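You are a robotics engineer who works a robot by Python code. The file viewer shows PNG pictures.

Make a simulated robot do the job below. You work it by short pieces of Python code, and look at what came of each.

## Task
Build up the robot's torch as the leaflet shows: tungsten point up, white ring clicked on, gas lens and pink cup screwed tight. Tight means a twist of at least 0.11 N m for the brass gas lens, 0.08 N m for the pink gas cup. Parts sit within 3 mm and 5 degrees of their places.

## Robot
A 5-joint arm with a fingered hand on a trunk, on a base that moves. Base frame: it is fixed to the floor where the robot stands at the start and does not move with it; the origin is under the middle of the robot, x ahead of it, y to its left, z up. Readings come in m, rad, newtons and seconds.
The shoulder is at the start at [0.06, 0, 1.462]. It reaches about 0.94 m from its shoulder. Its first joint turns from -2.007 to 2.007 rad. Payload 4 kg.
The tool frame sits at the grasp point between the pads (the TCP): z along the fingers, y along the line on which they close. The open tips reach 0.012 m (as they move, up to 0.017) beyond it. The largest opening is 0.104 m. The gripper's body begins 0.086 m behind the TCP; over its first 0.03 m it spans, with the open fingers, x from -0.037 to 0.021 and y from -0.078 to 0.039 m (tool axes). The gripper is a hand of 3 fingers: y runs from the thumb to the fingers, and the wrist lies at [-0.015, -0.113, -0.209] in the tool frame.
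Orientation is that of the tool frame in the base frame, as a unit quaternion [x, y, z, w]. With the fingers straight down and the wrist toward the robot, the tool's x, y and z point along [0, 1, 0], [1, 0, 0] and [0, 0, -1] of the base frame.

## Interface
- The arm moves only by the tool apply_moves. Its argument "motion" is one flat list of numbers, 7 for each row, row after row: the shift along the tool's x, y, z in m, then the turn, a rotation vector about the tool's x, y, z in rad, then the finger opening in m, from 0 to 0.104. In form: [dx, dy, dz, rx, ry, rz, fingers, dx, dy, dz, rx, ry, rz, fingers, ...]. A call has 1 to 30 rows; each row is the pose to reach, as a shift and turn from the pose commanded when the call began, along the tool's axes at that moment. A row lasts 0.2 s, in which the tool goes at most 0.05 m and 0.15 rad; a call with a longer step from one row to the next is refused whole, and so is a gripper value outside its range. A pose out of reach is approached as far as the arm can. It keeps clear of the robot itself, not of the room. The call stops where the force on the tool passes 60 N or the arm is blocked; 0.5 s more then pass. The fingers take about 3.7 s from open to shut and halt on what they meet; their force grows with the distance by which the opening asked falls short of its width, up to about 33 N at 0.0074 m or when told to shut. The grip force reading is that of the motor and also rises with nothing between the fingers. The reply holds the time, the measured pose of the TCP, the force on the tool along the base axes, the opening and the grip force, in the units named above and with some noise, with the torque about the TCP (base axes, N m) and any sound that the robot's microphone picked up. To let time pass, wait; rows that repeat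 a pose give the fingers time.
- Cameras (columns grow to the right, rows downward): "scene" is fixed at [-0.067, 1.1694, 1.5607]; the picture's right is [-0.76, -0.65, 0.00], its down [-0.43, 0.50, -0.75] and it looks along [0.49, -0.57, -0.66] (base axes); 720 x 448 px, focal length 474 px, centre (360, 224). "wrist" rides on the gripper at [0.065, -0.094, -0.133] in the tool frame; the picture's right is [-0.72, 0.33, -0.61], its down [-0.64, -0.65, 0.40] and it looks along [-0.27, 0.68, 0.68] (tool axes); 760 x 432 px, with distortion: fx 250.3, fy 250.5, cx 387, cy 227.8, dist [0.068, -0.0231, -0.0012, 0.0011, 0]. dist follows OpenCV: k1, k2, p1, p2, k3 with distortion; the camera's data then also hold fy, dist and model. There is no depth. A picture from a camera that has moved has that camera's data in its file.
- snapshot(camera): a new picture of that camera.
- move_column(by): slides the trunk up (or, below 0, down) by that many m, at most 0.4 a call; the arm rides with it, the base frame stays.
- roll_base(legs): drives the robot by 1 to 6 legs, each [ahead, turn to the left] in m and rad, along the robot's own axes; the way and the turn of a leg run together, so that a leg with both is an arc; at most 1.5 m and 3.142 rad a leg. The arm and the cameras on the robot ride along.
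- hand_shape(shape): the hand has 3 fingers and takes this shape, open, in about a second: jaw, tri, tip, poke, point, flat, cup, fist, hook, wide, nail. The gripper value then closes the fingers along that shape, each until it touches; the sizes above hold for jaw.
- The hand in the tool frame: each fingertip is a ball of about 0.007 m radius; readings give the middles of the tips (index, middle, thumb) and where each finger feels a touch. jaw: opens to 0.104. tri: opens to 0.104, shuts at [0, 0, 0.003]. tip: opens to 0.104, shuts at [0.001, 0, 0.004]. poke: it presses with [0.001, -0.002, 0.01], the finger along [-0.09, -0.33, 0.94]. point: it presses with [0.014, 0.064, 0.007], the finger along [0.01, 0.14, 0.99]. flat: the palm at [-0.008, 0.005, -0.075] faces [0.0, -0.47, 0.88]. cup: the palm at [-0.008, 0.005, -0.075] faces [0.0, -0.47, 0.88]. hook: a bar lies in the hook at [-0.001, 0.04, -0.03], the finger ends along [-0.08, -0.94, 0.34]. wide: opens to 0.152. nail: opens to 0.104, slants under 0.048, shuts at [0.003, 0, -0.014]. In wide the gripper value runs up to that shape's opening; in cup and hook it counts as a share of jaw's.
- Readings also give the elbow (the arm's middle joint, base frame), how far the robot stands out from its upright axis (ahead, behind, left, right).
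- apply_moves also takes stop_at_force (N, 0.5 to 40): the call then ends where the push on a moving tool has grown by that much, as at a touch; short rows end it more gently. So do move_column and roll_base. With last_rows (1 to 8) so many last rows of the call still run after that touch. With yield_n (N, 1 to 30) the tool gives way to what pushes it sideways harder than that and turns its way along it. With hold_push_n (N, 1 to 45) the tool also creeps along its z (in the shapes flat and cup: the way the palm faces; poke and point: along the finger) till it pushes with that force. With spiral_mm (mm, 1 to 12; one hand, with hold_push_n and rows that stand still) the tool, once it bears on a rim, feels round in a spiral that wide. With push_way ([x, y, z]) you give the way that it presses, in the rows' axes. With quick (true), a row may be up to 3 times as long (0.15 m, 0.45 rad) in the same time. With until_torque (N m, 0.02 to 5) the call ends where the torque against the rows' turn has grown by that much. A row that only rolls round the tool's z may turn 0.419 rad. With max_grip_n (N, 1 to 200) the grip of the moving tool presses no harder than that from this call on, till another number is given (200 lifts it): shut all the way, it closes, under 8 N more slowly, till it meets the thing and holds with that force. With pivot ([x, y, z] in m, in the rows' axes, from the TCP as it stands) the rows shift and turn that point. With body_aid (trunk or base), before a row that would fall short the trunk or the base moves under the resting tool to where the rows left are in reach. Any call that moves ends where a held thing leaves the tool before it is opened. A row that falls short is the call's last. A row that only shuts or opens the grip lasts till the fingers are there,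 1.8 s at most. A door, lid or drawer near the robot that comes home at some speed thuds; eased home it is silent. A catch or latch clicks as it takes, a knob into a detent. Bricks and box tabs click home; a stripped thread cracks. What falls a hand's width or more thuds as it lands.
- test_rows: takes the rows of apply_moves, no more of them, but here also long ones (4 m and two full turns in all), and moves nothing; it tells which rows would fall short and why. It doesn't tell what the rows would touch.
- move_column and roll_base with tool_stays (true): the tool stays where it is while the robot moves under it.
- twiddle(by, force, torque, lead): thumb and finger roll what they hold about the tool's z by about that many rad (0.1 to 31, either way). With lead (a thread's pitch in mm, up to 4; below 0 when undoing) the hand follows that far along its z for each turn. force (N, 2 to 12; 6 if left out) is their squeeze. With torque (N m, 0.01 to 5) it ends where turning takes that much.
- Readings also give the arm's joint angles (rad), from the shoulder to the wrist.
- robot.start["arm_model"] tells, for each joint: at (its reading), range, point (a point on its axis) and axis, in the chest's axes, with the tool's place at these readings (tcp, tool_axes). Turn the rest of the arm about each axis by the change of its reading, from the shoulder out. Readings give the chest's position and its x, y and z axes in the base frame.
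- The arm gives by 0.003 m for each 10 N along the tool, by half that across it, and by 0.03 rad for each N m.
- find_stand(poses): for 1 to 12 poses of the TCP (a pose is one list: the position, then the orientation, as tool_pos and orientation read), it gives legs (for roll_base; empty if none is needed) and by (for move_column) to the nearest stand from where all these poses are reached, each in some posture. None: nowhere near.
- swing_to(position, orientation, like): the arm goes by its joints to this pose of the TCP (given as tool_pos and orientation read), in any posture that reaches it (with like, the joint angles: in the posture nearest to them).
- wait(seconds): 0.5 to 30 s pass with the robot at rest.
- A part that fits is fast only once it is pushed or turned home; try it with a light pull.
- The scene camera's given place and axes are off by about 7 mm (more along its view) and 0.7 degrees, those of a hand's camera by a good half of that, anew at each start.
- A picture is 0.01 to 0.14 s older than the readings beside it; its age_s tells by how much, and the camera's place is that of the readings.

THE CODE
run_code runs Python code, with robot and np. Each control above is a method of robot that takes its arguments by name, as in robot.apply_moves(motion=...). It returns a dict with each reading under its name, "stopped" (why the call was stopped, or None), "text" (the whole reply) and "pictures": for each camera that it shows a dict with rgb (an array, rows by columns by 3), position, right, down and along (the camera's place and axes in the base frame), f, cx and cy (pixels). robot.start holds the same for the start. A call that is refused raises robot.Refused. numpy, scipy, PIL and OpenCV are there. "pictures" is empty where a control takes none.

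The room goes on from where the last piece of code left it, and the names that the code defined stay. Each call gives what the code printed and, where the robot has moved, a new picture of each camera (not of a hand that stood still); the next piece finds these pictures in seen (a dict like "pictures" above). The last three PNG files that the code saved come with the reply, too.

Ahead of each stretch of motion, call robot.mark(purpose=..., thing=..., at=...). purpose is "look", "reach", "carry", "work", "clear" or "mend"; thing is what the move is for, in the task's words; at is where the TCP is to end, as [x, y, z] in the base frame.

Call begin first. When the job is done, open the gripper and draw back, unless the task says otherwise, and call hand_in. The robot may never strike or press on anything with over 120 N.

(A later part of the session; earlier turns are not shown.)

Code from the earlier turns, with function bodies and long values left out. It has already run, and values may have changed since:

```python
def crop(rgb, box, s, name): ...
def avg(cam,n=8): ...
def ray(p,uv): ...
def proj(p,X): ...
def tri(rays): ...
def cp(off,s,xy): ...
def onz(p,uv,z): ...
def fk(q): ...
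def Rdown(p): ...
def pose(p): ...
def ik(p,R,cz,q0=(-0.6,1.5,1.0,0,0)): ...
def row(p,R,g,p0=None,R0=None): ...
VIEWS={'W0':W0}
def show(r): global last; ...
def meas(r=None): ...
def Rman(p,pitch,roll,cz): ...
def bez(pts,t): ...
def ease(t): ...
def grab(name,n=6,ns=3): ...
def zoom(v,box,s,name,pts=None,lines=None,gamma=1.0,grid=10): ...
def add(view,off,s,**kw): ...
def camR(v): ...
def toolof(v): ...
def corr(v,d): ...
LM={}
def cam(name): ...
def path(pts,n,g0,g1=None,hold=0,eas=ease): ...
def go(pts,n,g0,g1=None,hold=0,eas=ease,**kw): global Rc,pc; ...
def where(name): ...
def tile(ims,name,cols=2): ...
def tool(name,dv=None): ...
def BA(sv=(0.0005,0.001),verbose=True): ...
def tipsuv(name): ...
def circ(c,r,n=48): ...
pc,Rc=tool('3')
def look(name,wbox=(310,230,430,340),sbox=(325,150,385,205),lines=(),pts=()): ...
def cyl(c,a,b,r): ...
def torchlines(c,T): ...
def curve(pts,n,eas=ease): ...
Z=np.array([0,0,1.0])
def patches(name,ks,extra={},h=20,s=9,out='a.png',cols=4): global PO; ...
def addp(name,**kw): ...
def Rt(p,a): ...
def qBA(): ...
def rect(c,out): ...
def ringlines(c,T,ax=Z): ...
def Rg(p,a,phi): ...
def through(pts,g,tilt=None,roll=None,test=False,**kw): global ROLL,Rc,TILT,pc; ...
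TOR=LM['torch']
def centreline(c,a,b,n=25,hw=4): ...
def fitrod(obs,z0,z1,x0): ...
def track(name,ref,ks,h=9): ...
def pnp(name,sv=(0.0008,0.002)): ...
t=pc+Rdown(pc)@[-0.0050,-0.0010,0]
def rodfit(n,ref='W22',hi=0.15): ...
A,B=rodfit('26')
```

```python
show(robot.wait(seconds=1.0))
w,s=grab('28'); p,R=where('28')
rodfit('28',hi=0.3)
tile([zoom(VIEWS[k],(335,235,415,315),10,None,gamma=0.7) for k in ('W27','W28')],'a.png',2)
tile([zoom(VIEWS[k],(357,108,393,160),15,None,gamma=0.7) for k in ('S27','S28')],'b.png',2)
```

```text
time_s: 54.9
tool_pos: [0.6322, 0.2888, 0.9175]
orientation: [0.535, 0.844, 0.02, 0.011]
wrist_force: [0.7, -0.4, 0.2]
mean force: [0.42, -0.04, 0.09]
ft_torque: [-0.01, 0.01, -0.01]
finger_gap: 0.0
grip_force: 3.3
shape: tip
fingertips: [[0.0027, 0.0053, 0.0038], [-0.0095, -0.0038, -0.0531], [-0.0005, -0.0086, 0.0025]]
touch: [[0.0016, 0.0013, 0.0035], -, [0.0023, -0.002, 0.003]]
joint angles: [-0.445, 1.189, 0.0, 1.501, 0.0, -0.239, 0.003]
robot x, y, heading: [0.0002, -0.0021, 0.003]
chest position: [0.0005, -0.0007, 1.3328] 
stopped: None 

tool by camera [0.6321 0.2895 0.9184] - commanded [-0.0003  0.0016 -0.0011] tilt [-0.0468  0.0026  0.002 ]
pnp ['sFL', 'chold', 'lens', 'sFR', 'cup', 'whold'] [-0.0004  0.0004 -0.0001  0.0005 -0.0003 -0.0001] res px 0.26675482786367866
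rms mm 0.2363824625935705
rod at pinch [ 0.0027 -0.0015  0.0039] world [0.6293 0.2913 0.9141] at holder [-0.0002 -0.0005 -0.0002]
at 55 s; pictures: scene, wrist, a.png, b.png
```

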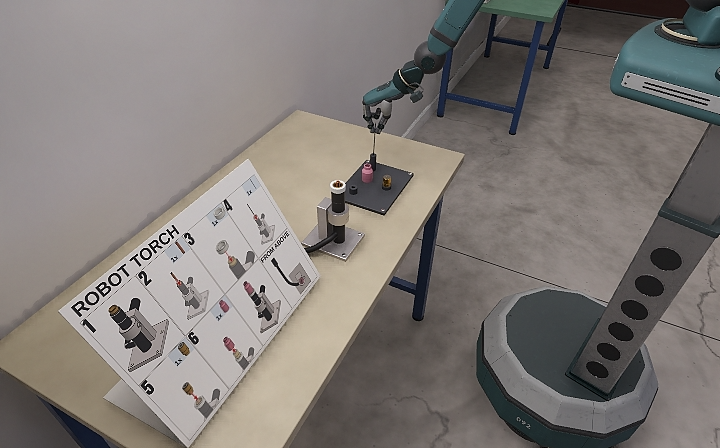

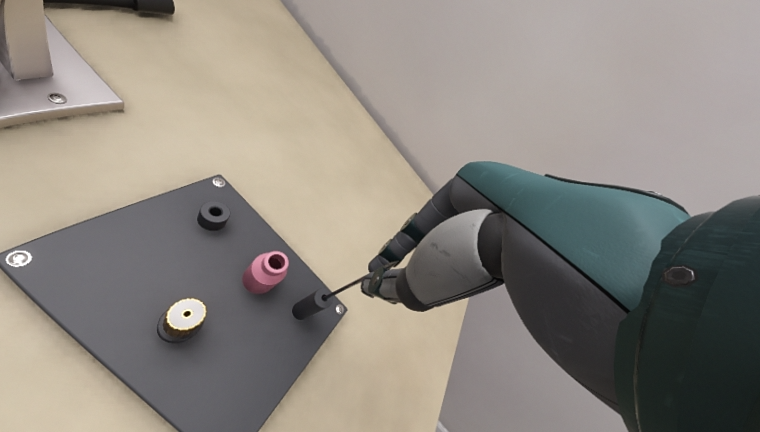

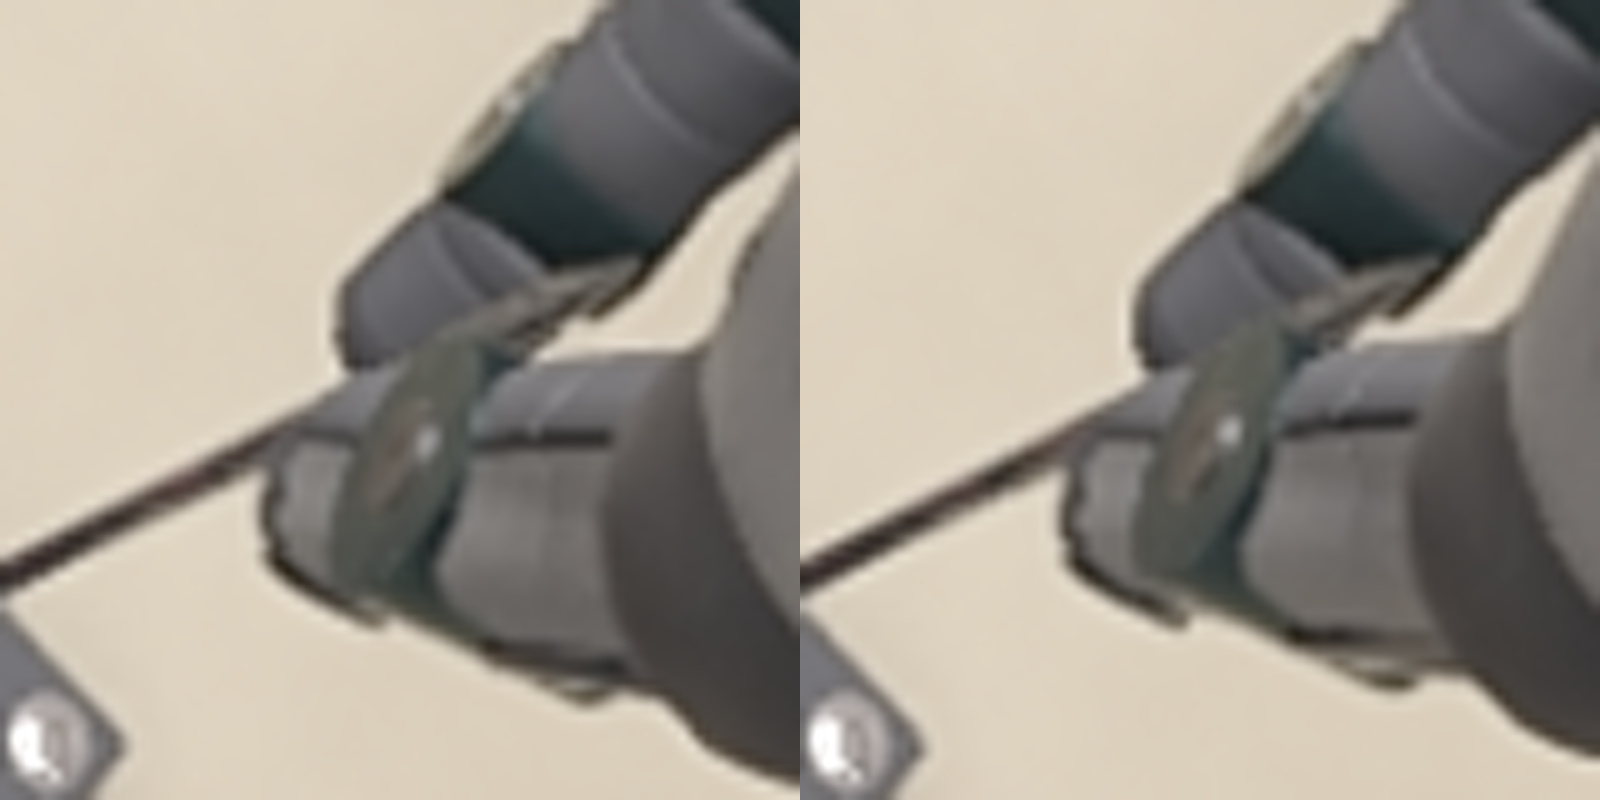

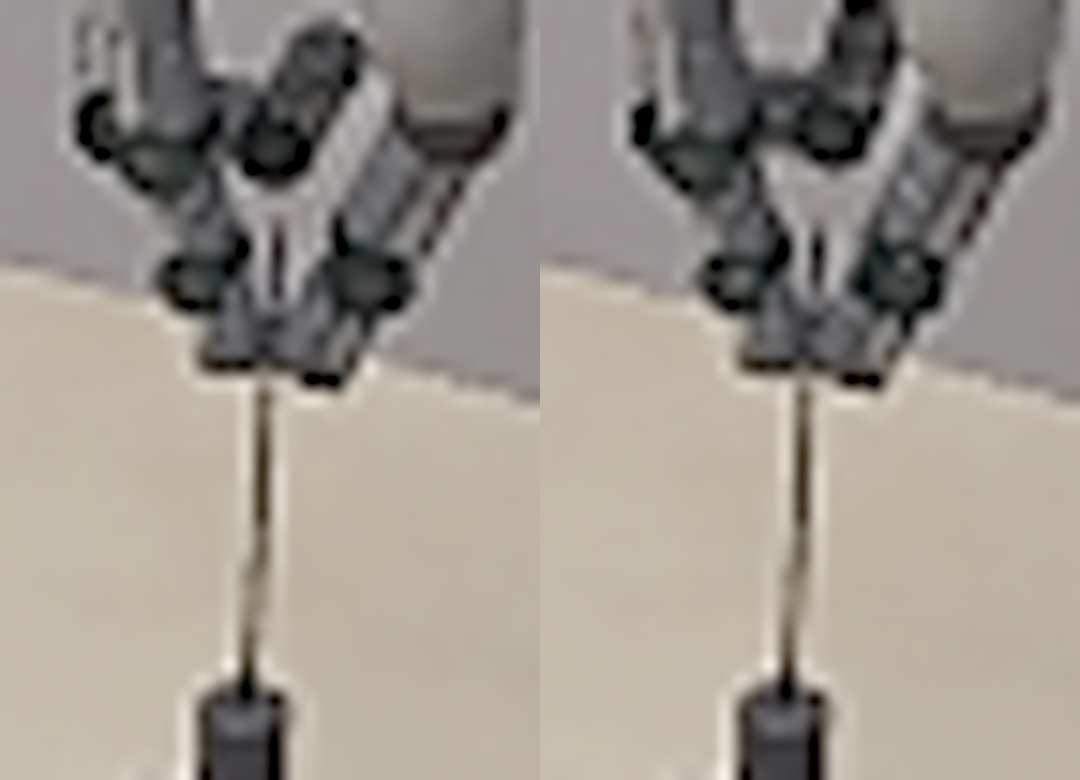

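```python
robot.mark(purpose='carry',thing='tungsten',at=[0.506,0.569,0.98])
b=pc+[0.0016,0.0014,0]
through([pc+(b-pc)*0.6+Z*0.002,b+Z*0.007,b+Z*0.014,b+Z*0.022,b+Z*0.029,b+Z*0.033],0.0,tilt=[-0.029,-0.021,-0.021,-0.021,-0.021,-0.021])
w,s=grab('29'); p,R=where('29')
tile([zoom(VIEWS[k],(305,235,415,320),7,None,gamma=0.7) for k in ('W28','W29')],'a.png',2)
tile([zoom(VIEWS[k],(357,98,393,160),15,None,gamma=0.7) for k in ('S28','S29')],'b.png',2)
```

```text
time_s: 56.5
tool_pos: [0.6327, 0.291, 0.9502]
orientation: [0.534, 0.845, 0.011, 0.007]
wrist_force: [0.0, -0.1, -0.2]
ft_torque: [0.01, 0.02, 0.0]
finger_gap: 0.0
grip_force: 3.2
shape: tip
fingertips: [[0.0027, 0.0053, 0.0038], [-0.0095, -0.0038, -0.0531], [0.0, -0.0082, 0.0041]]
touch: [[0.0014, 0.0008, 0.004], -, [0.0025, -0.0019, 0.0042]]
joint angles: [-0.445, 1.108, 0.0, 1.531, 0.0, -0.171, 0.002]
joints allow a turn about the tool's z of: [0.0, 0.0]
robot x, y, heading: [0.0002, -0.0021, 0.003]
chest position: [0.0005, -0.0007, 1.3328] 
stopped: None 

tool by camera [0.6326 0.2898 0.9514] - commanded [-0.0014  0.0005 -0.0011] tilt [-0.0282 -0.0003 -0.0013]
at 57 s; pictures: scene, wrist, a.png, b.png
```

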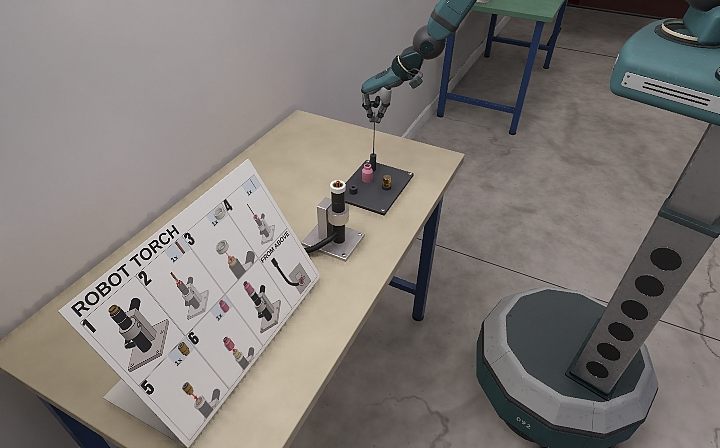

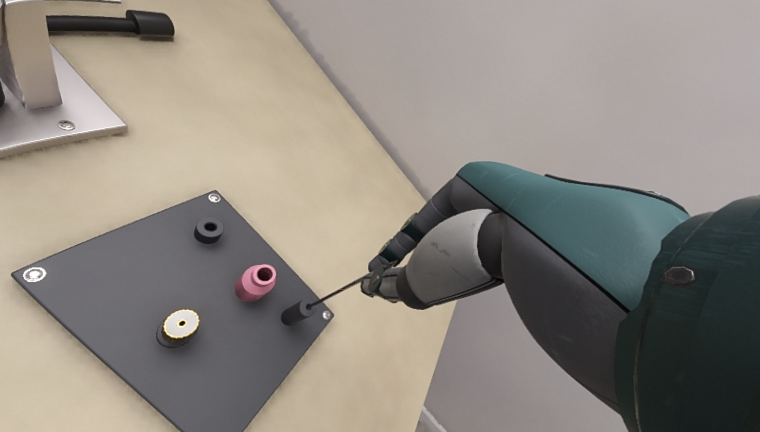

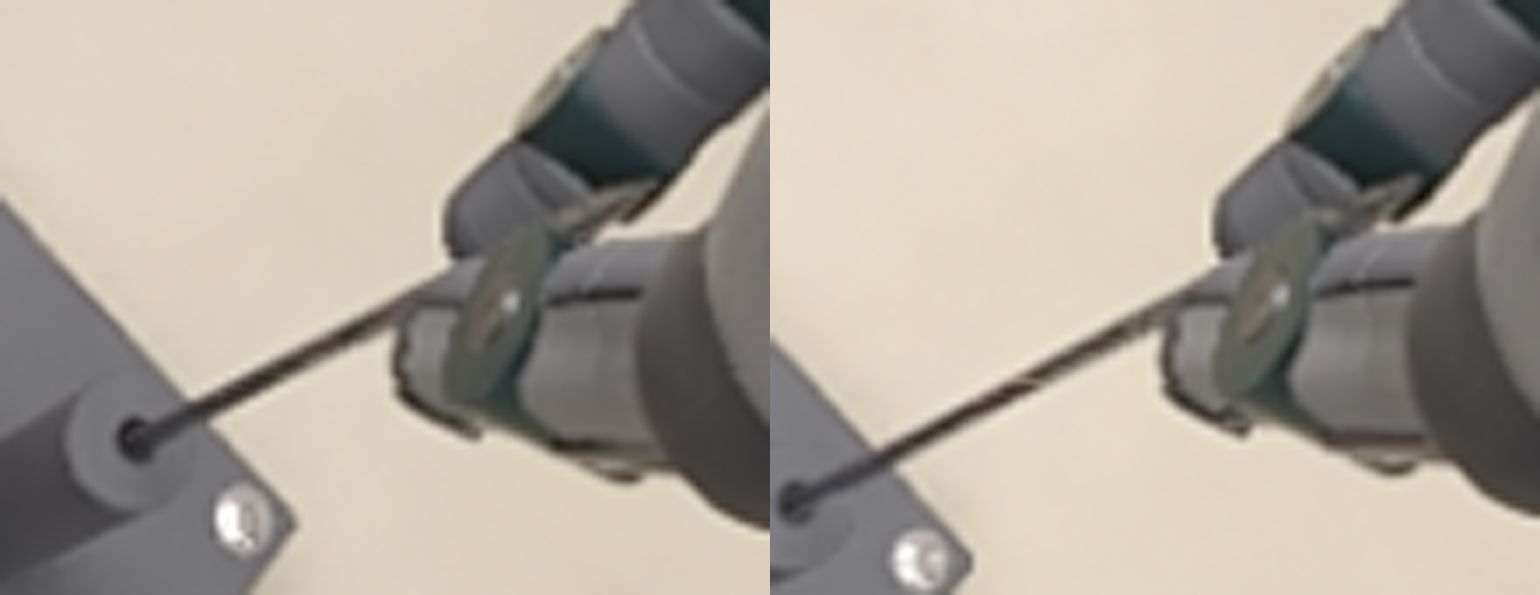

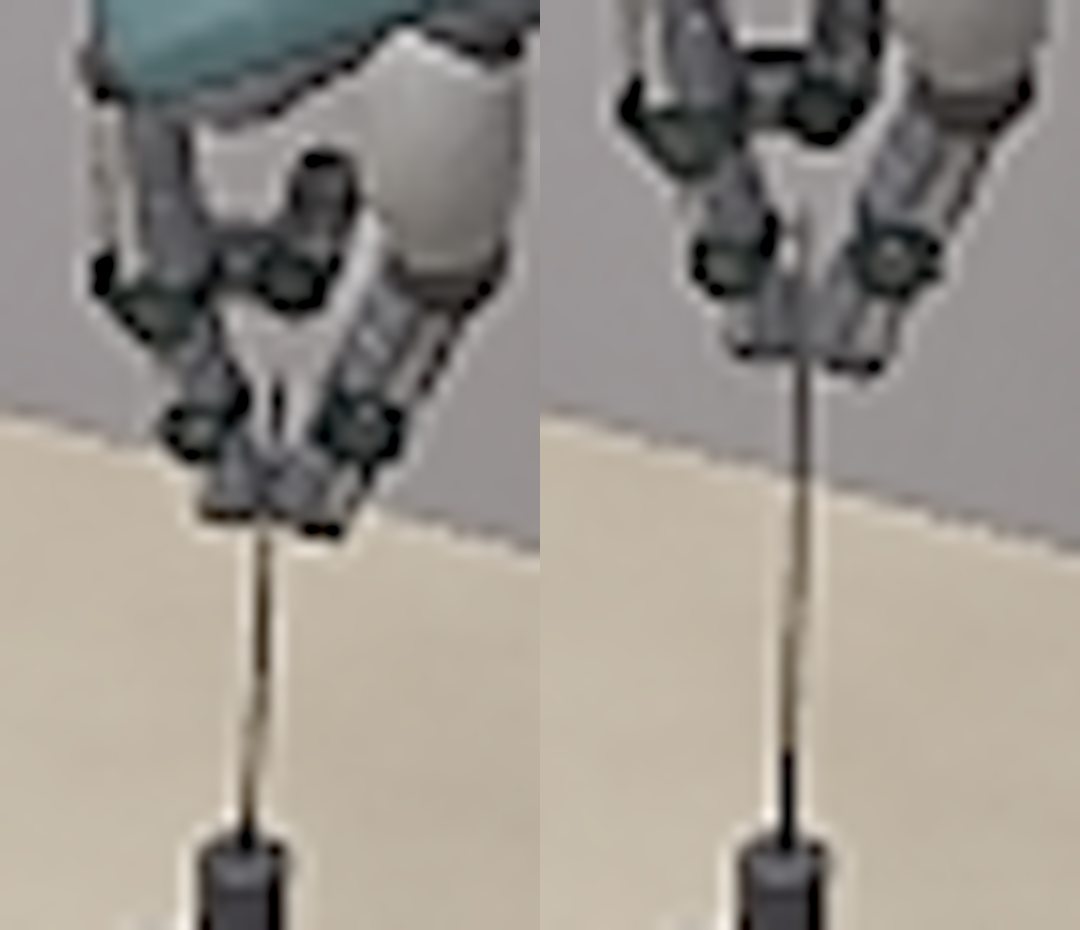

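```python
def wline(n,a=(336,291),b=(357,280.5)):
    L=centreline(VIEWS['W'+n],a,b,hw=4); c=np.polyfit(L[:,0]-374,L[:,1],1); print(n,'slope %.4f  row at pinch %.2f'%tuple(c)); return L
for n in ('26','27','28','29'): wline(n)
tile([zoom(VIEWS[k],(355,250,405,295),11,None,gamma=0.6) for k in ('W27','W28','W29')],'a.png',3)
```

```text
26 slope -0.4895  row at pinch 274.13
27 slope -0.5004  row at pinch 273.48
28 slope -0.5064  row at pinch 273.24
29 slope -0.5267  row at pinch 272.75
at 57 s; pictures: a.png
```

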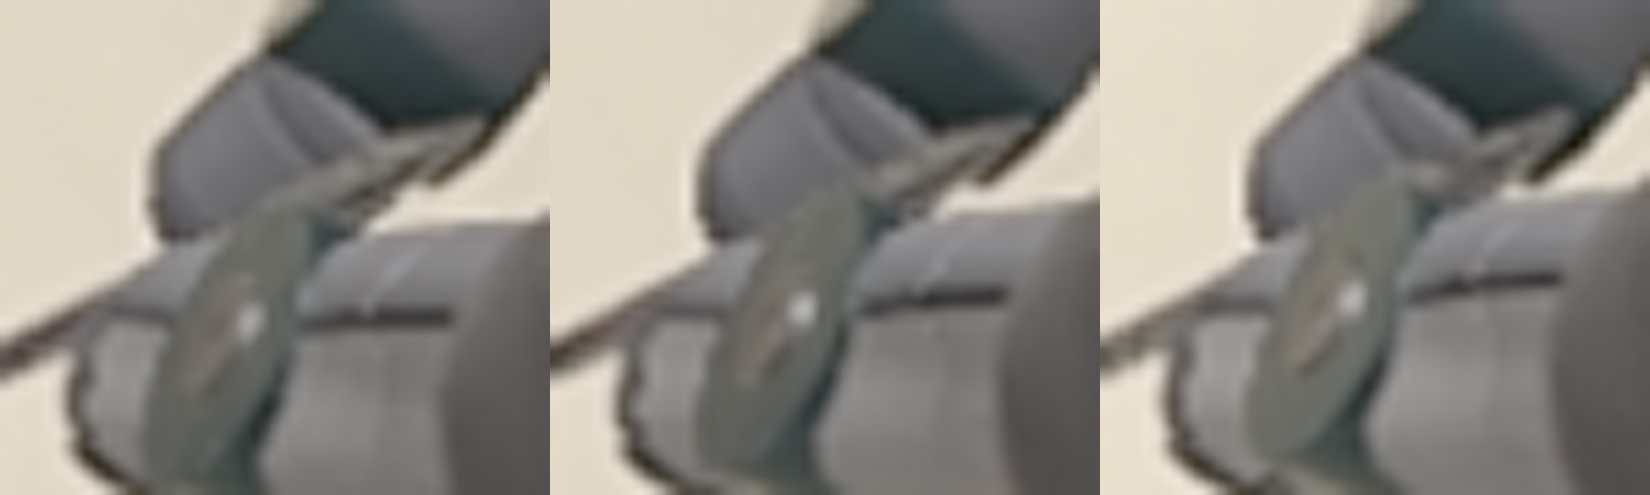

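```python
for n in ('30','31'):
    show(robot.wait(seconds=1.0)); grab(n); wline(n)
tile([zoom(VIEWS[k],(355,250,405,295),11,None,gamma=0.6) for k in ('W29','W30','W31')],'a.png',3)
```

```text
time_s: 57.5
tool_pos: [0.6328, 0.291, 0.9501]
orientation: [0.534, 0.845, 0.011, 0.007]
wrist_force: [-0.1, -0.2, -1.0]
mean force: [-0.16, -0.03, -0.46]
ft_torque: [0.01, 0.01, -0.02]
finger_gap: 0.0
grip_force: 2.9
shape: tip
fingertips: [[0.0027, 0.0053, 0.0038], [-0.0095, -0.0038, -0.0531], [0.0, -0.0082, 0.0041]]
touch: [[0.0028, 0.0005, 0.0042], -, [0.0021, -0.0018, 0.0037]]
joint angles: [-0.445, 1.11, 0.0, 1.531, 0.0, -0.171, 0.002]
robot x, y, heading: [0.0002, -0.0021, 0.003]
chest position: [0.0005, -0.0007, 1.3328] 
stopped: None 

30 slope -0.5307  row at pinch 272.68
time_s: 58.5
tool_pos: [0.6328, 0.2911, 0.9501]
orientation: [0.534, 0.845, 0.011, 0.007]
wrist_force: [-0.2, 0.1, -0.2]
mean force: [-0.1, 0.17, -0.35]
ft_torque: [0.02, -0.02, 0.0]
finger_gap: 0.0
grip_force: 3.1
shape: tip
fingertips: [[0.0027, 0.0053, 0.0038], [-0.0095, -0.0038, -0.0531], [0.0, -0.0082, 0.0041]]
touch: [[0.0031, 0.0009, 0.0048], -, [0.002, -0.0022, 0.0042]]
joint angles: [-0.445, 1.11, 0.0, 1.531, 0.0, -0.171, 0.002]
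robot x, y, heading: [0.0002, -0.0021, 0.003]
chest position: [0.0005, -0.0007, 1.3328] 
stopped: None 

31 slope -0.5309  row at pinch 272.69
at 59 s; pictures: scene, wrist, a.png
```

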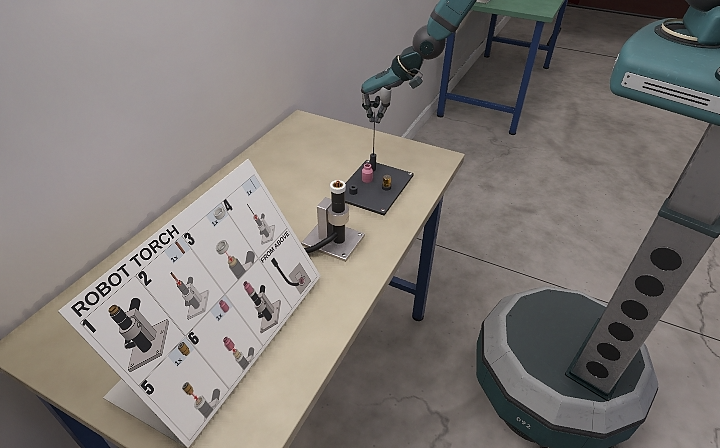

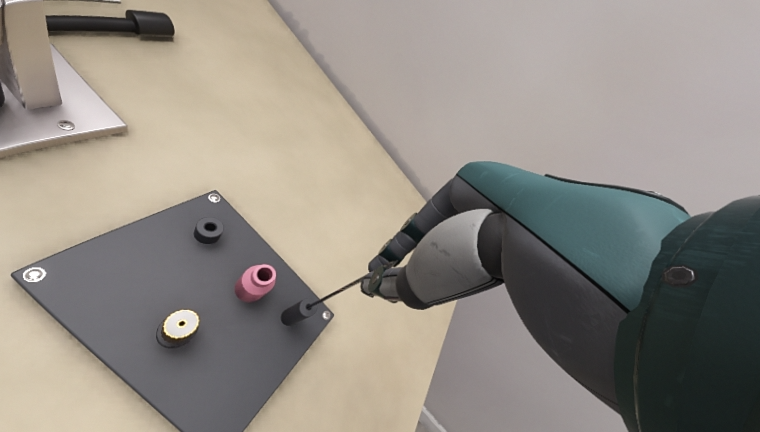

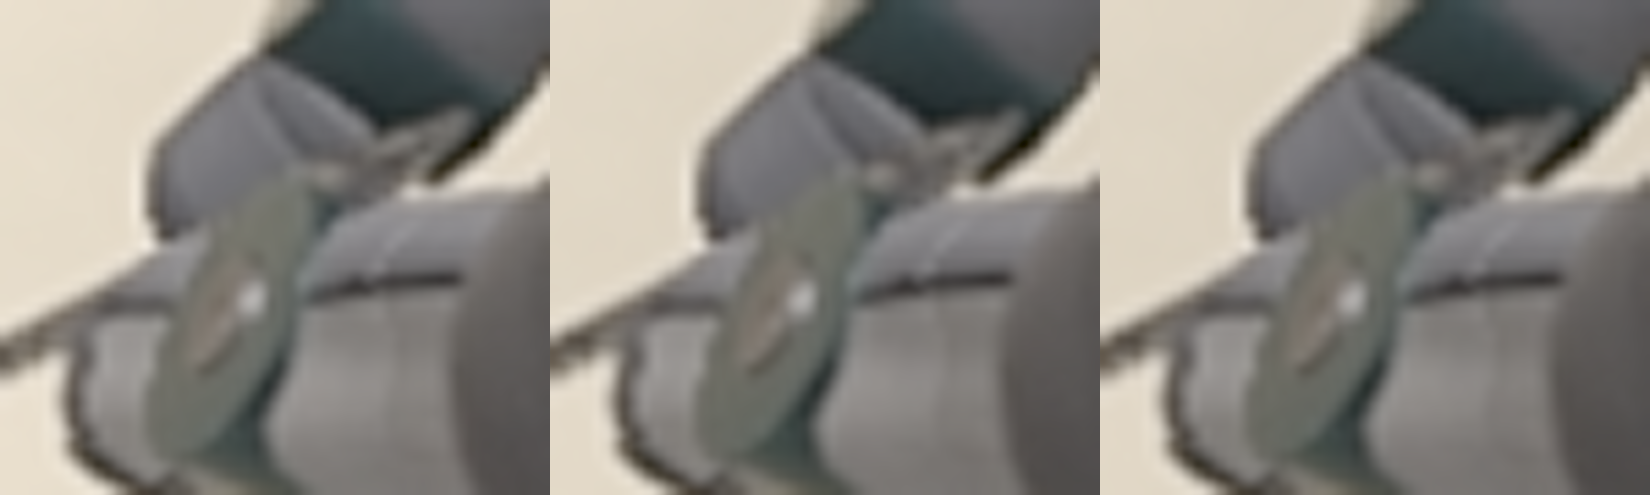

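```python
sm=lambda t:3*t*t-2*t**3
through(curve([pc,pc+Z*0.05],7,sm),0.0)
w,s=grab('32'); p,R=where('32'); wline('32')
tile([zoom(VIEWS[k],(290,235,415,325),6,None,gamma=0.7) for k in ('W31','W32')],'a.png',2)
tile([zoom(VIEWS[k],(357,78,393,160),12,None,gamma=0.7) for k in ('S31','S32')],'b.png',2)
```

```text
time_s: 60.2
tool_pos: [0.634, 0.2909, 1.0009]
orientation: [0.534, 0.845, 0.011, 0.007]
wrist_force: [0.1, 0.2, -1.1]
ft_torque: [0.0, 0.01, -0.02]
finger_gap: 0.0
grip_force: 3.2
shape: tip
fingertips: [[0.0027, 0.0053, 0.0038], [-0.0095, -0.0038, -0.0531], [0.0, -0.0082, 0.0041]]
touch: [[0.0018, 0.0008, 0.0042], -, [0.0017, -0.0021, 0.0038]]
joint angles: [-0.445, 0.988, 0.0, 1.595, 0.0, -0.113, 0.0]
joints allow a turn about the tool's z of: [0.0, 0.0]
robot x, y, heading: [0.0002, -0.0021, 0.003]
chest position: [0.0004, -0.0007, 1.3328] 
stopped: None 

tool by camera [0.6337 0.2914 1.0019] - commanded [-0.0003  0.0022 -0.0006] tilt [-0.0291  0.0006  0.0011]
32 slope -0.5142  row at pinch 272.78
at 60 s; pictures: scene, wrist, a.png, b.png
```

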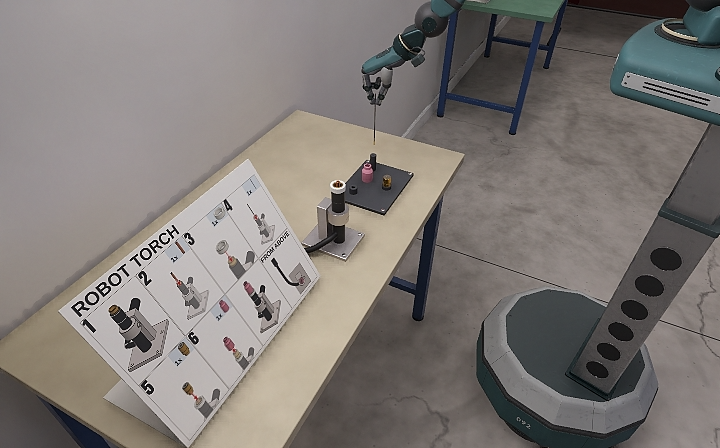

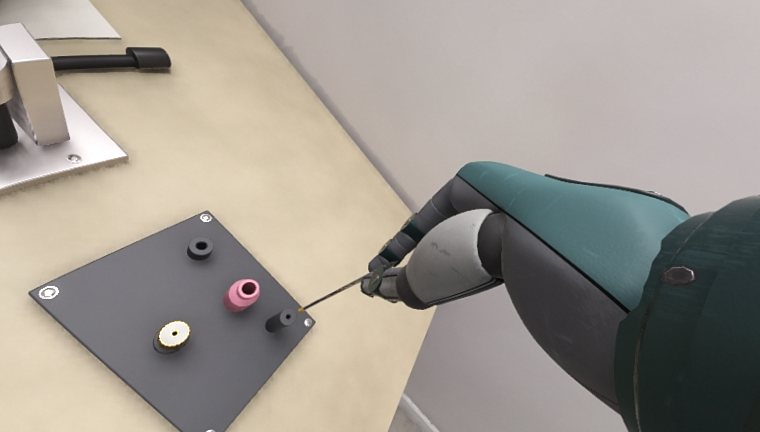

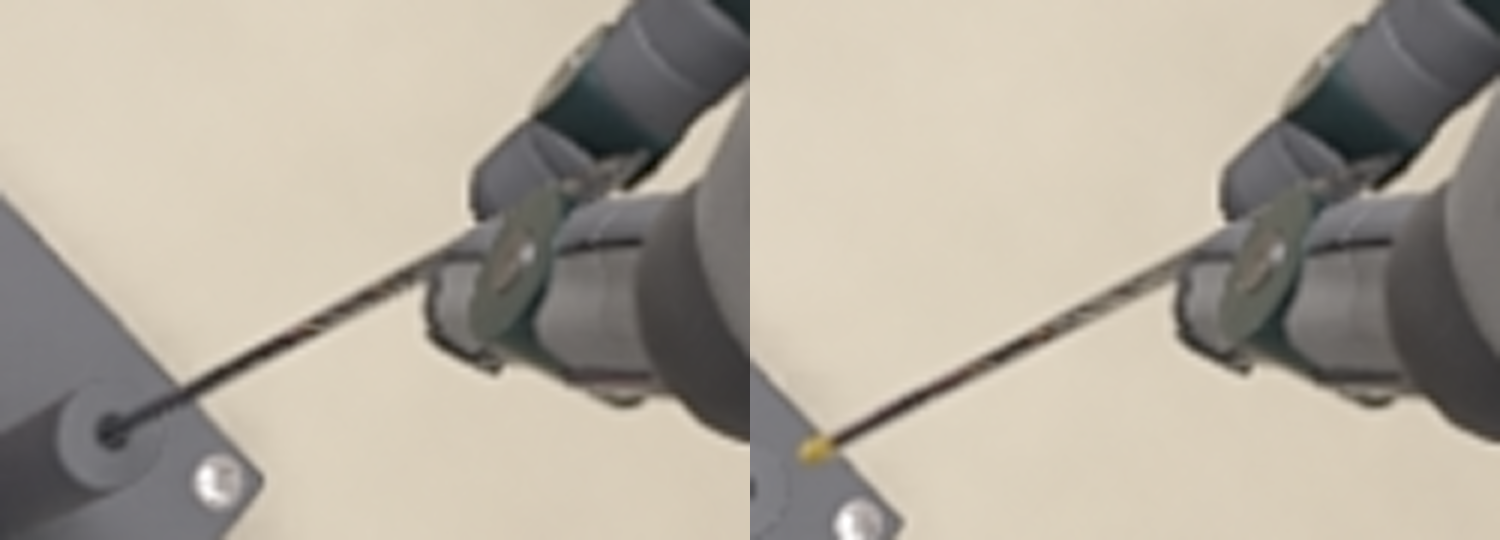

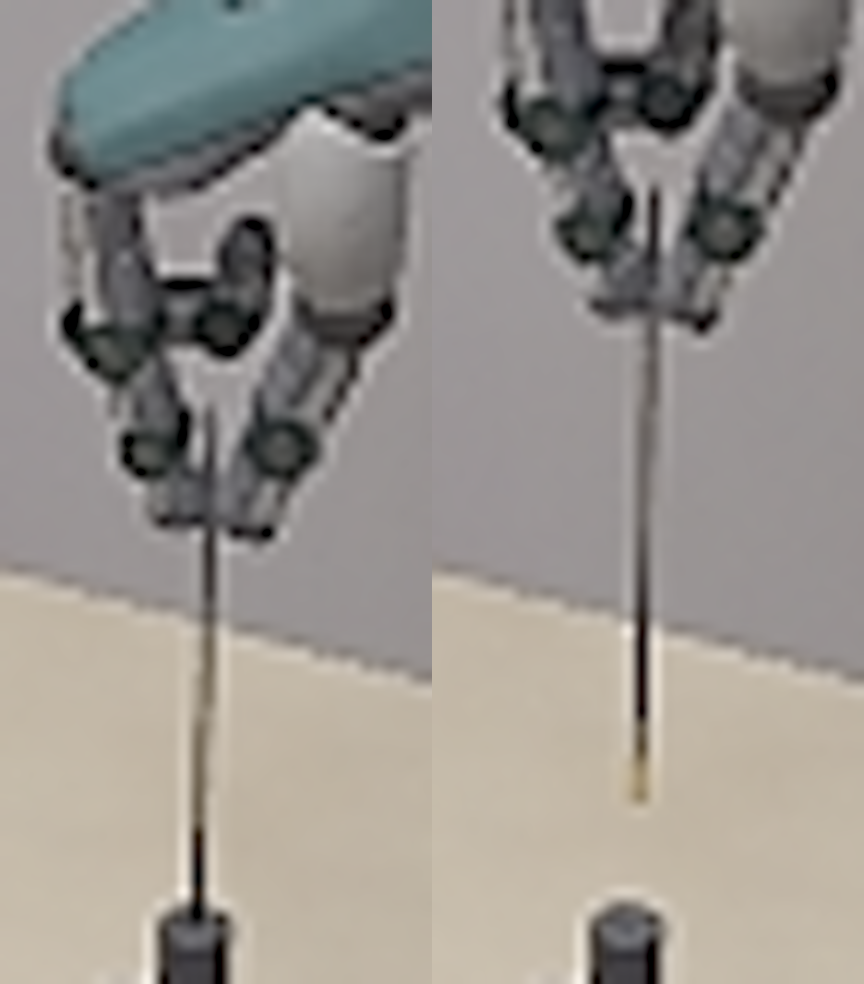

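```python
track('W32','W19',['sNL','sFL','chold','lens','sFR','cup']); pnp('W32'); p,R=tool('32'); cw,cs=cam('W32'),cam('S32')
E,e=tri([ray(cw,cp((290,235),6,(807-750,455))),ray(cs,cp((357,78),12,(640-432,800)))]); print(R.T@(E-p),e)
lw=centreline(cw,(310,305),(357,281),hw=4); ls=centreline(cs,(375.2,108),(374.4,139),hw=3)
A,B=fitrod([(cw,lw,1),(cs,ls,1)],p[2]-0.004,E[2],p); At,Bt=R.T@(A-p),R.T@(B-p); print(At,Bt,Rdown(p).T@(B-A))
COL=LM['col2']; t=COL+Z*0.012; t=t-Rg(t,-0.028,0)@Bt+[0.0008,-0.0005,0.0005]; print(t)
pts=curve([pc,np.r_[pc[:2],1.10],t+[0.02,-0.04,0.035],t+Z*0.006],17,sm)+[t+Z*0.003,t+Z*0.001,t]
through(pts,0.0)
w,s=grab('33',n=10); p,R=where('33')
look('33',wbox=(265,260,385,350),sbox=(317,140,357,200))
patches('W33',['tNR','tNL','sFL','chold'],out='c.png')
```

```text
pnp ['sNL', 'sFL', 'chold', 'lens', 'sFR', 'cup'] [ 0.0002  0.0011  0.0003 -0.0013 -0.0005 -0.0011] res px 0.2328537583435093
[ 0.0044 -0.0063  0.1265] [0.0003, 0.0003]
rms mm 0.18106026929569774
[ 0.0027 -0.0011  0.004 ] [ 0.0042 -0.0061  0.1265] [ 0.0015 -0.0016  0.1226]
[0.5113 0.5686 1.0999]
time_s: 64.7
tool_pos: [0.5093, 0.5707, 1.0994]
orientation: [0.339, 0.941, 0.012, 0.004]
wrist_force: [-0.3, 0.1, -1.6]
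ft_torque: [0.04, -0.01, 0.01]
finger_gap: 0.0
grip_force: 3.0
shape: tip
fingertips: [[0.0027, 0.0053, 0.0038], [-0.0095, -0.0038, -0.0531], [0.0, -0.0082, 0.0041]]
touch: [[0.0024, 0.0013, 0.0042], -, [0.0018, -0.0022, 0.0033]]
joint angles: [-0.881, 0.976, 0.0, 1.248, 0.0, 0.248, 0.002]
joints allow a turn about the tool's z of: [0.0, 0.0]
robot x, y, heading: [0.0002, -0.0021, 0.003]
chest position: [0.0005, -0.0004, 1.3328] 
stopped: None 

tool by camera [0.5093 0.5696 1.1011] - commanded [-0.002   0.001   0.0012] tilt [-0.0265  0.0018 -0.    ]
at 65 s; pictures: scene, wrist, a.png, b.png, c.png
```

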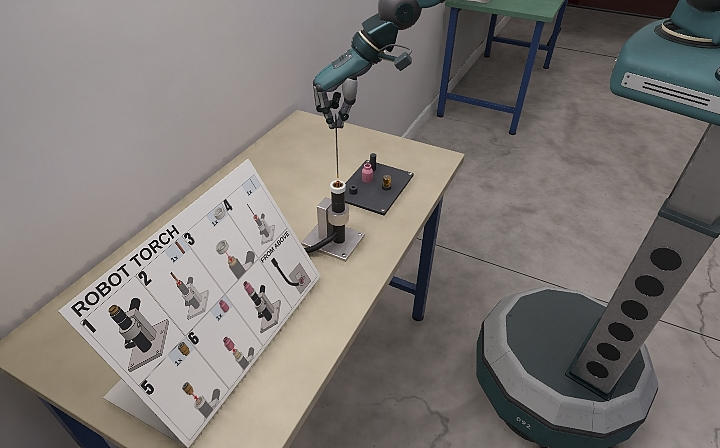

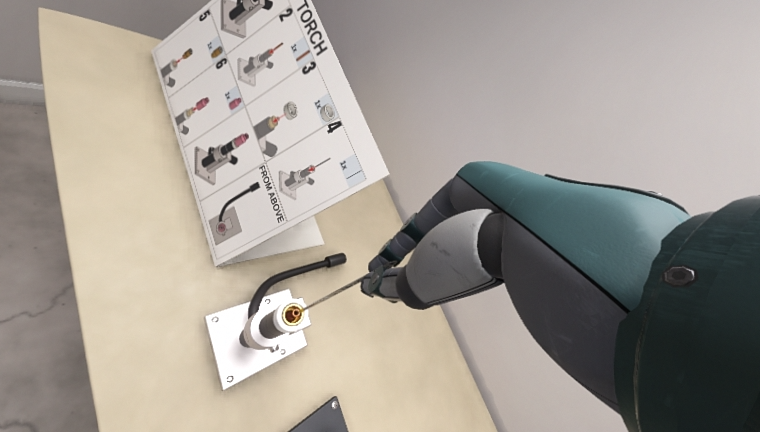

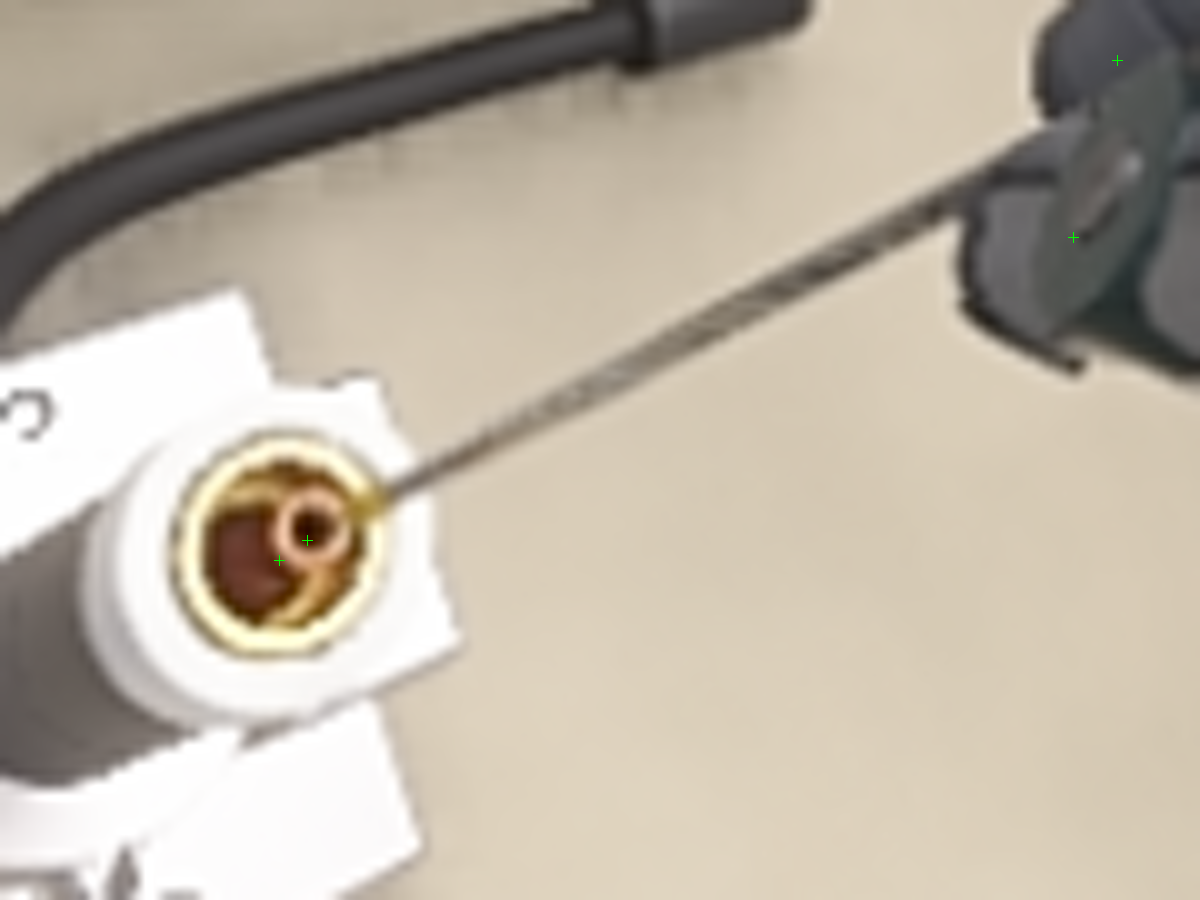

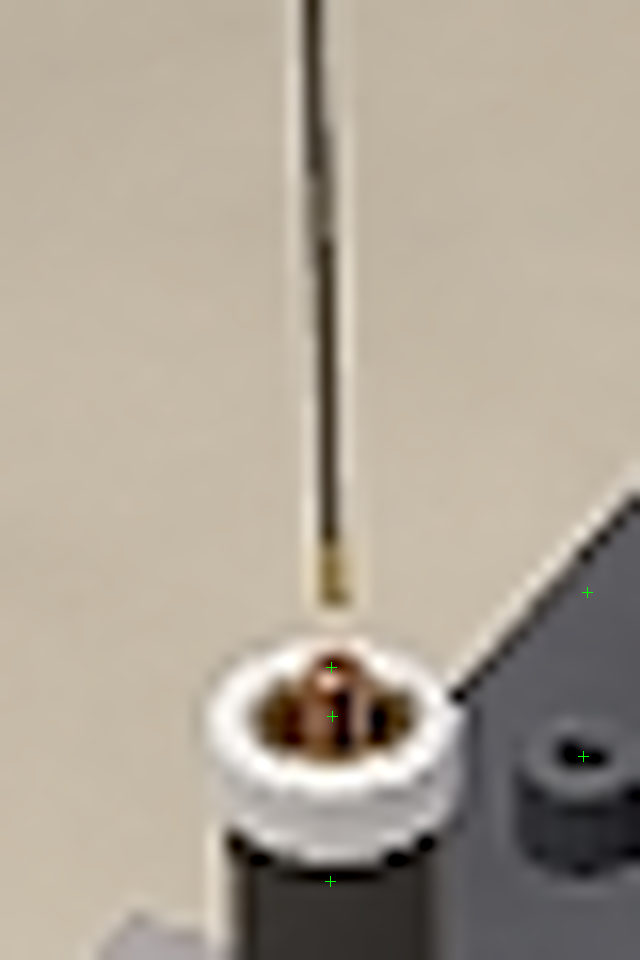

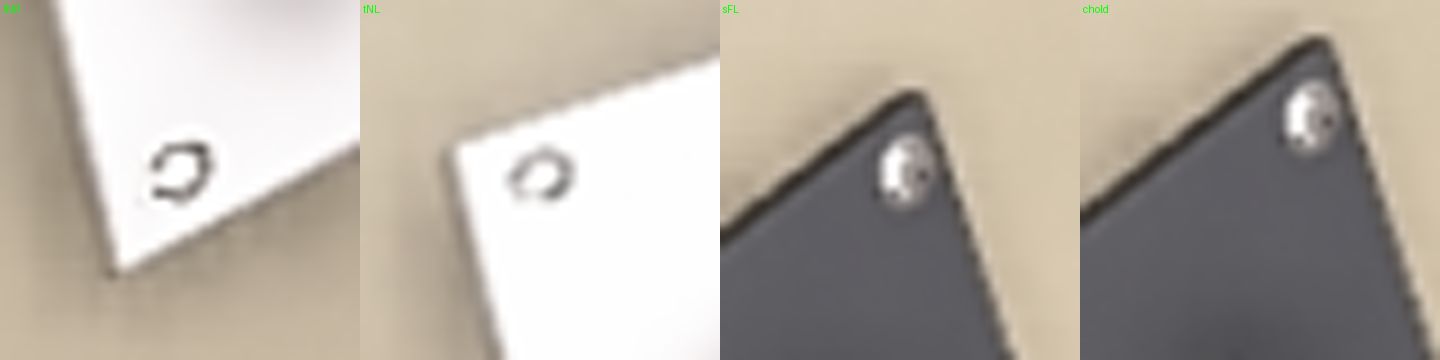

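```python
addp('W33',tNR=(182,171),tNL=(541,175),sFL=(906,172)); add('W33',(265,260),10,torch=(279,544))
pnp('W33'); p,R=tool('33'); cw,cs=cam('W33'),cam('S33'); wline('33')
C,e=tri([ray(cw,cp((265,260),10,(313,526))),ray(cs,cp((317,140),16,(335,670)))]); print('collet',C-TOR,e)
lw=centreline(cw,(312,304),(357,281),hw=4); ls=centreline(cs,(336.2,132),(337.6,172),hw=3)
A,B=fitrod([(cw,lw,1),(cs,ls,1)],p[2]-0.004,p[2]-0.1265,p); print(R.T@(A-p),R.T@(B-p),'lean',B-A,'off',B-C,Rdown(p).T@(B-C))
E,e=tri([ray(cw,cp((265,260),10,(358,511))),ray(cs,cp((317,140),16,(334,603)))]); print(E-C,e)
tile([zoom(cw,(282,296,318,332),22,None,lines=[proj(cw,np.linspace(A,B,9)),proj(cw,circ(C,0.0018)),proj(cw,circ(C,0.0037))],pts=proj(cw,np.r_[B[:2],C[2]])),zoom(cs,(326,166,350,190),33,None,lines=[proj(cs,np.linspace(A,B,9)),proj(cs,circ(C,0.0037))],pts=proj(cs,np.r_[B[:2],C[2]]))],'a.png')
```

```text
pnp ['tNR', 'tNL', 'sFL', 'torch'] [-0.0001  0.0011 -0.     -0.0015  0.0007  0.0001] res px 0.19373288741462602
33 slope -0.5185  row at pinch 272.95
collet [-0.      0.0001  0.008 ] [0.0006, 0.0006]
rms mm 0.093507825373684
[ 0.0027 -0.001   0.004 ] [ 0.0027 -0.0052  0.1264] lean [-0.0008 -0.0007 -0.1225] off [ 0.0001 -0.0009  0.0137] [-0.0007 -0.0006 -0.0137]
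[ 0.0005 -0.0006  0.0104] [0.0005, 0.0005]
at 65 s; pictures: a.png
```

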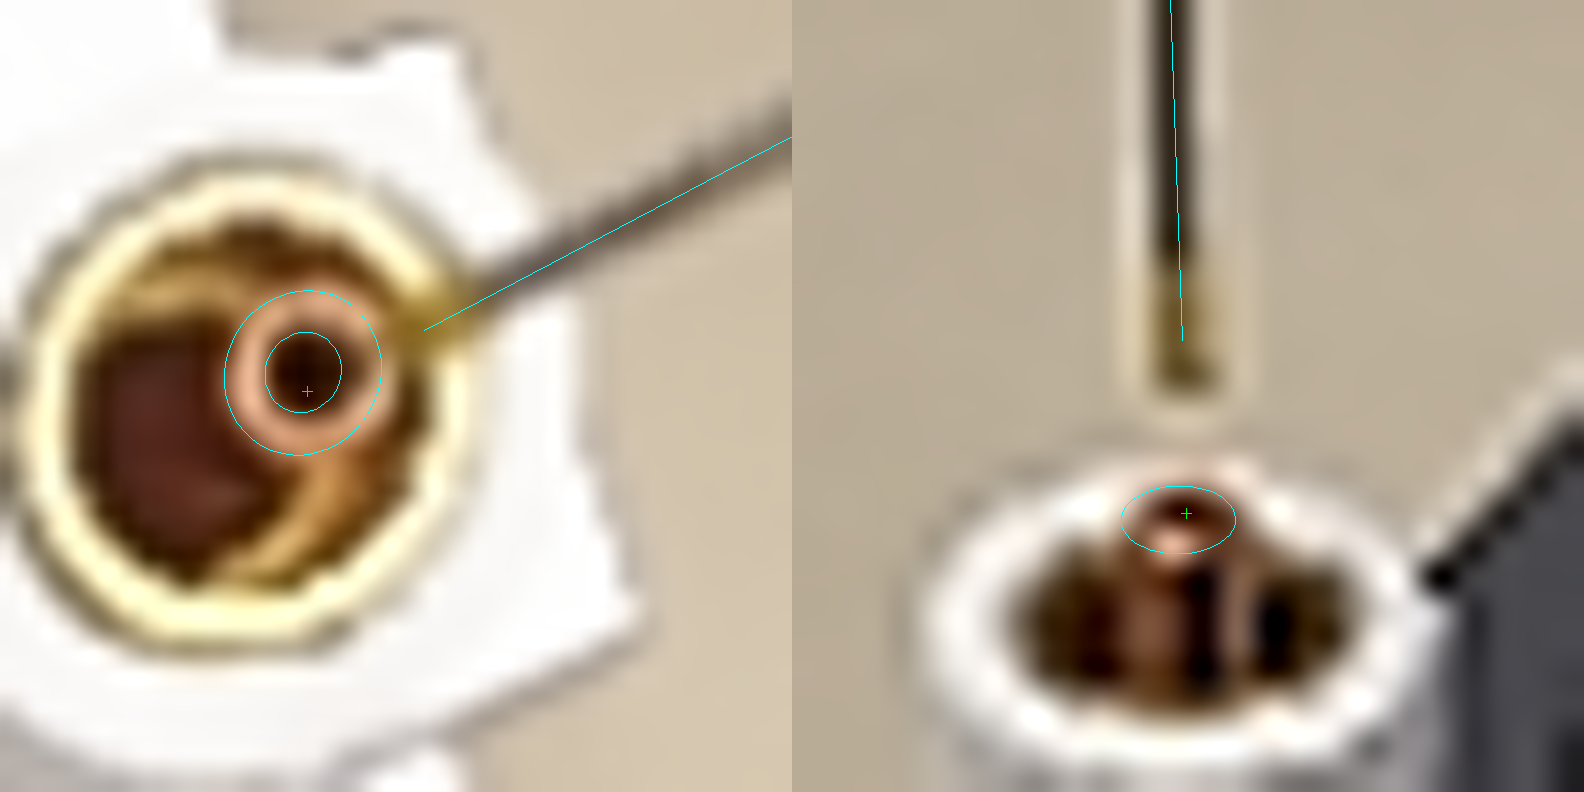

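```python
b=pc+[-0.0003,0.0006,0]
through([b-Z*0.003,b-Z*0.0065,b-Z*0.0083],0.0)
def rodcheck(n,ref='W33'):
    global A,B
    track('W'+n,ref,['tNR','tNL','sFL']); track('W'+n,ref,['torch'],h=13); pnp('W'+n); p,R=tool(n); cw,cs=cam('W'+n),cam('S'+n); wline(n)
    lw=centreline(cw,(314,303),(357,281),hw=4); ls=centreline(cs,(336.3,proj(cs,p)[0,1]+9),(337.6,172),hw=3)
    A,B=fitrod([(cw,lw,1),(cs,ls,1)],p[2]-0.004,p[2]-0.1296,p); print(R.T@(A-p),R.T@(B-p),'lean',B-A,'off',B-C)
    u=proj(cw,C)[0].astype(int)
    tile([zoom(cw,(u[0]-14,u[1]-18,u[0]+22,u[1]+18),22,None,lines=[proj(cw,circ(C,0.0037))],pts=proj(cw,np.r_[B[:2],C[2]])),zoom(cs,(326,166,350,190),33,None,pts=proj(cs,np.r_[B[:2],C[2]]))],'a.png')
grab('34',n=10); where('34'); rodcheck('34')
```

```text
time_s: 65.8
tool_pos: [0.5105, 0.5691, 1.0918]
orientation: [0.339, 0.941, 0.012, 0.004]
wrist_force: [0.1, -0.2, 0.0]
ft_torque: [0.01, 0.02, 0.0]
finger_gap: 0.0
grip_force: 2.9
shape: tip
fingertips: [[0.0027, 0.0053, 0.0038], [-0.0095, -0.0038, -0.0531], [0.0, -0.0082, 0.0041]]
touch: [[0.0021, 0.0004, 0.004], -, [0.0017, -0.0026, 0.0031]]
joint angles: [-0.881, 0.993, 0.0, 1.239, 0.0, 0.239, 0.002]
joints allow a turn about the tool's z of: [0.0, 0.0]
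robot x, y, heading: [0.0002, -0.0021, 0.003]
chest position: [0.0005, -0.0006, 1.3328] 
stopped: None 

tool by camera [0.5099 0.5695 1.0918] - commanded [-0.0011  0.0003  0.0002] tilt [-0.0258  0.0002  0.    ]
pnp ['tNR', 'tNL', 'sFL', 'torch'] [ 0.0003  0.0005 -0.0001 -0.0006  0.0002  0.0005] res px 0.15590732719499556
34 slope -0.5115  row at pinch 273.07
rms mm 0.08033667739436169
[ 0.0027 -0.0011  0.004 ] [ 0.0033 -0.0059  0.1295] lean [-0.0015 -0.0008 -0.1256] off [ 0.     -0.0005  0.0019]
at 66 s; pictures: scene, wrist, a.png
```

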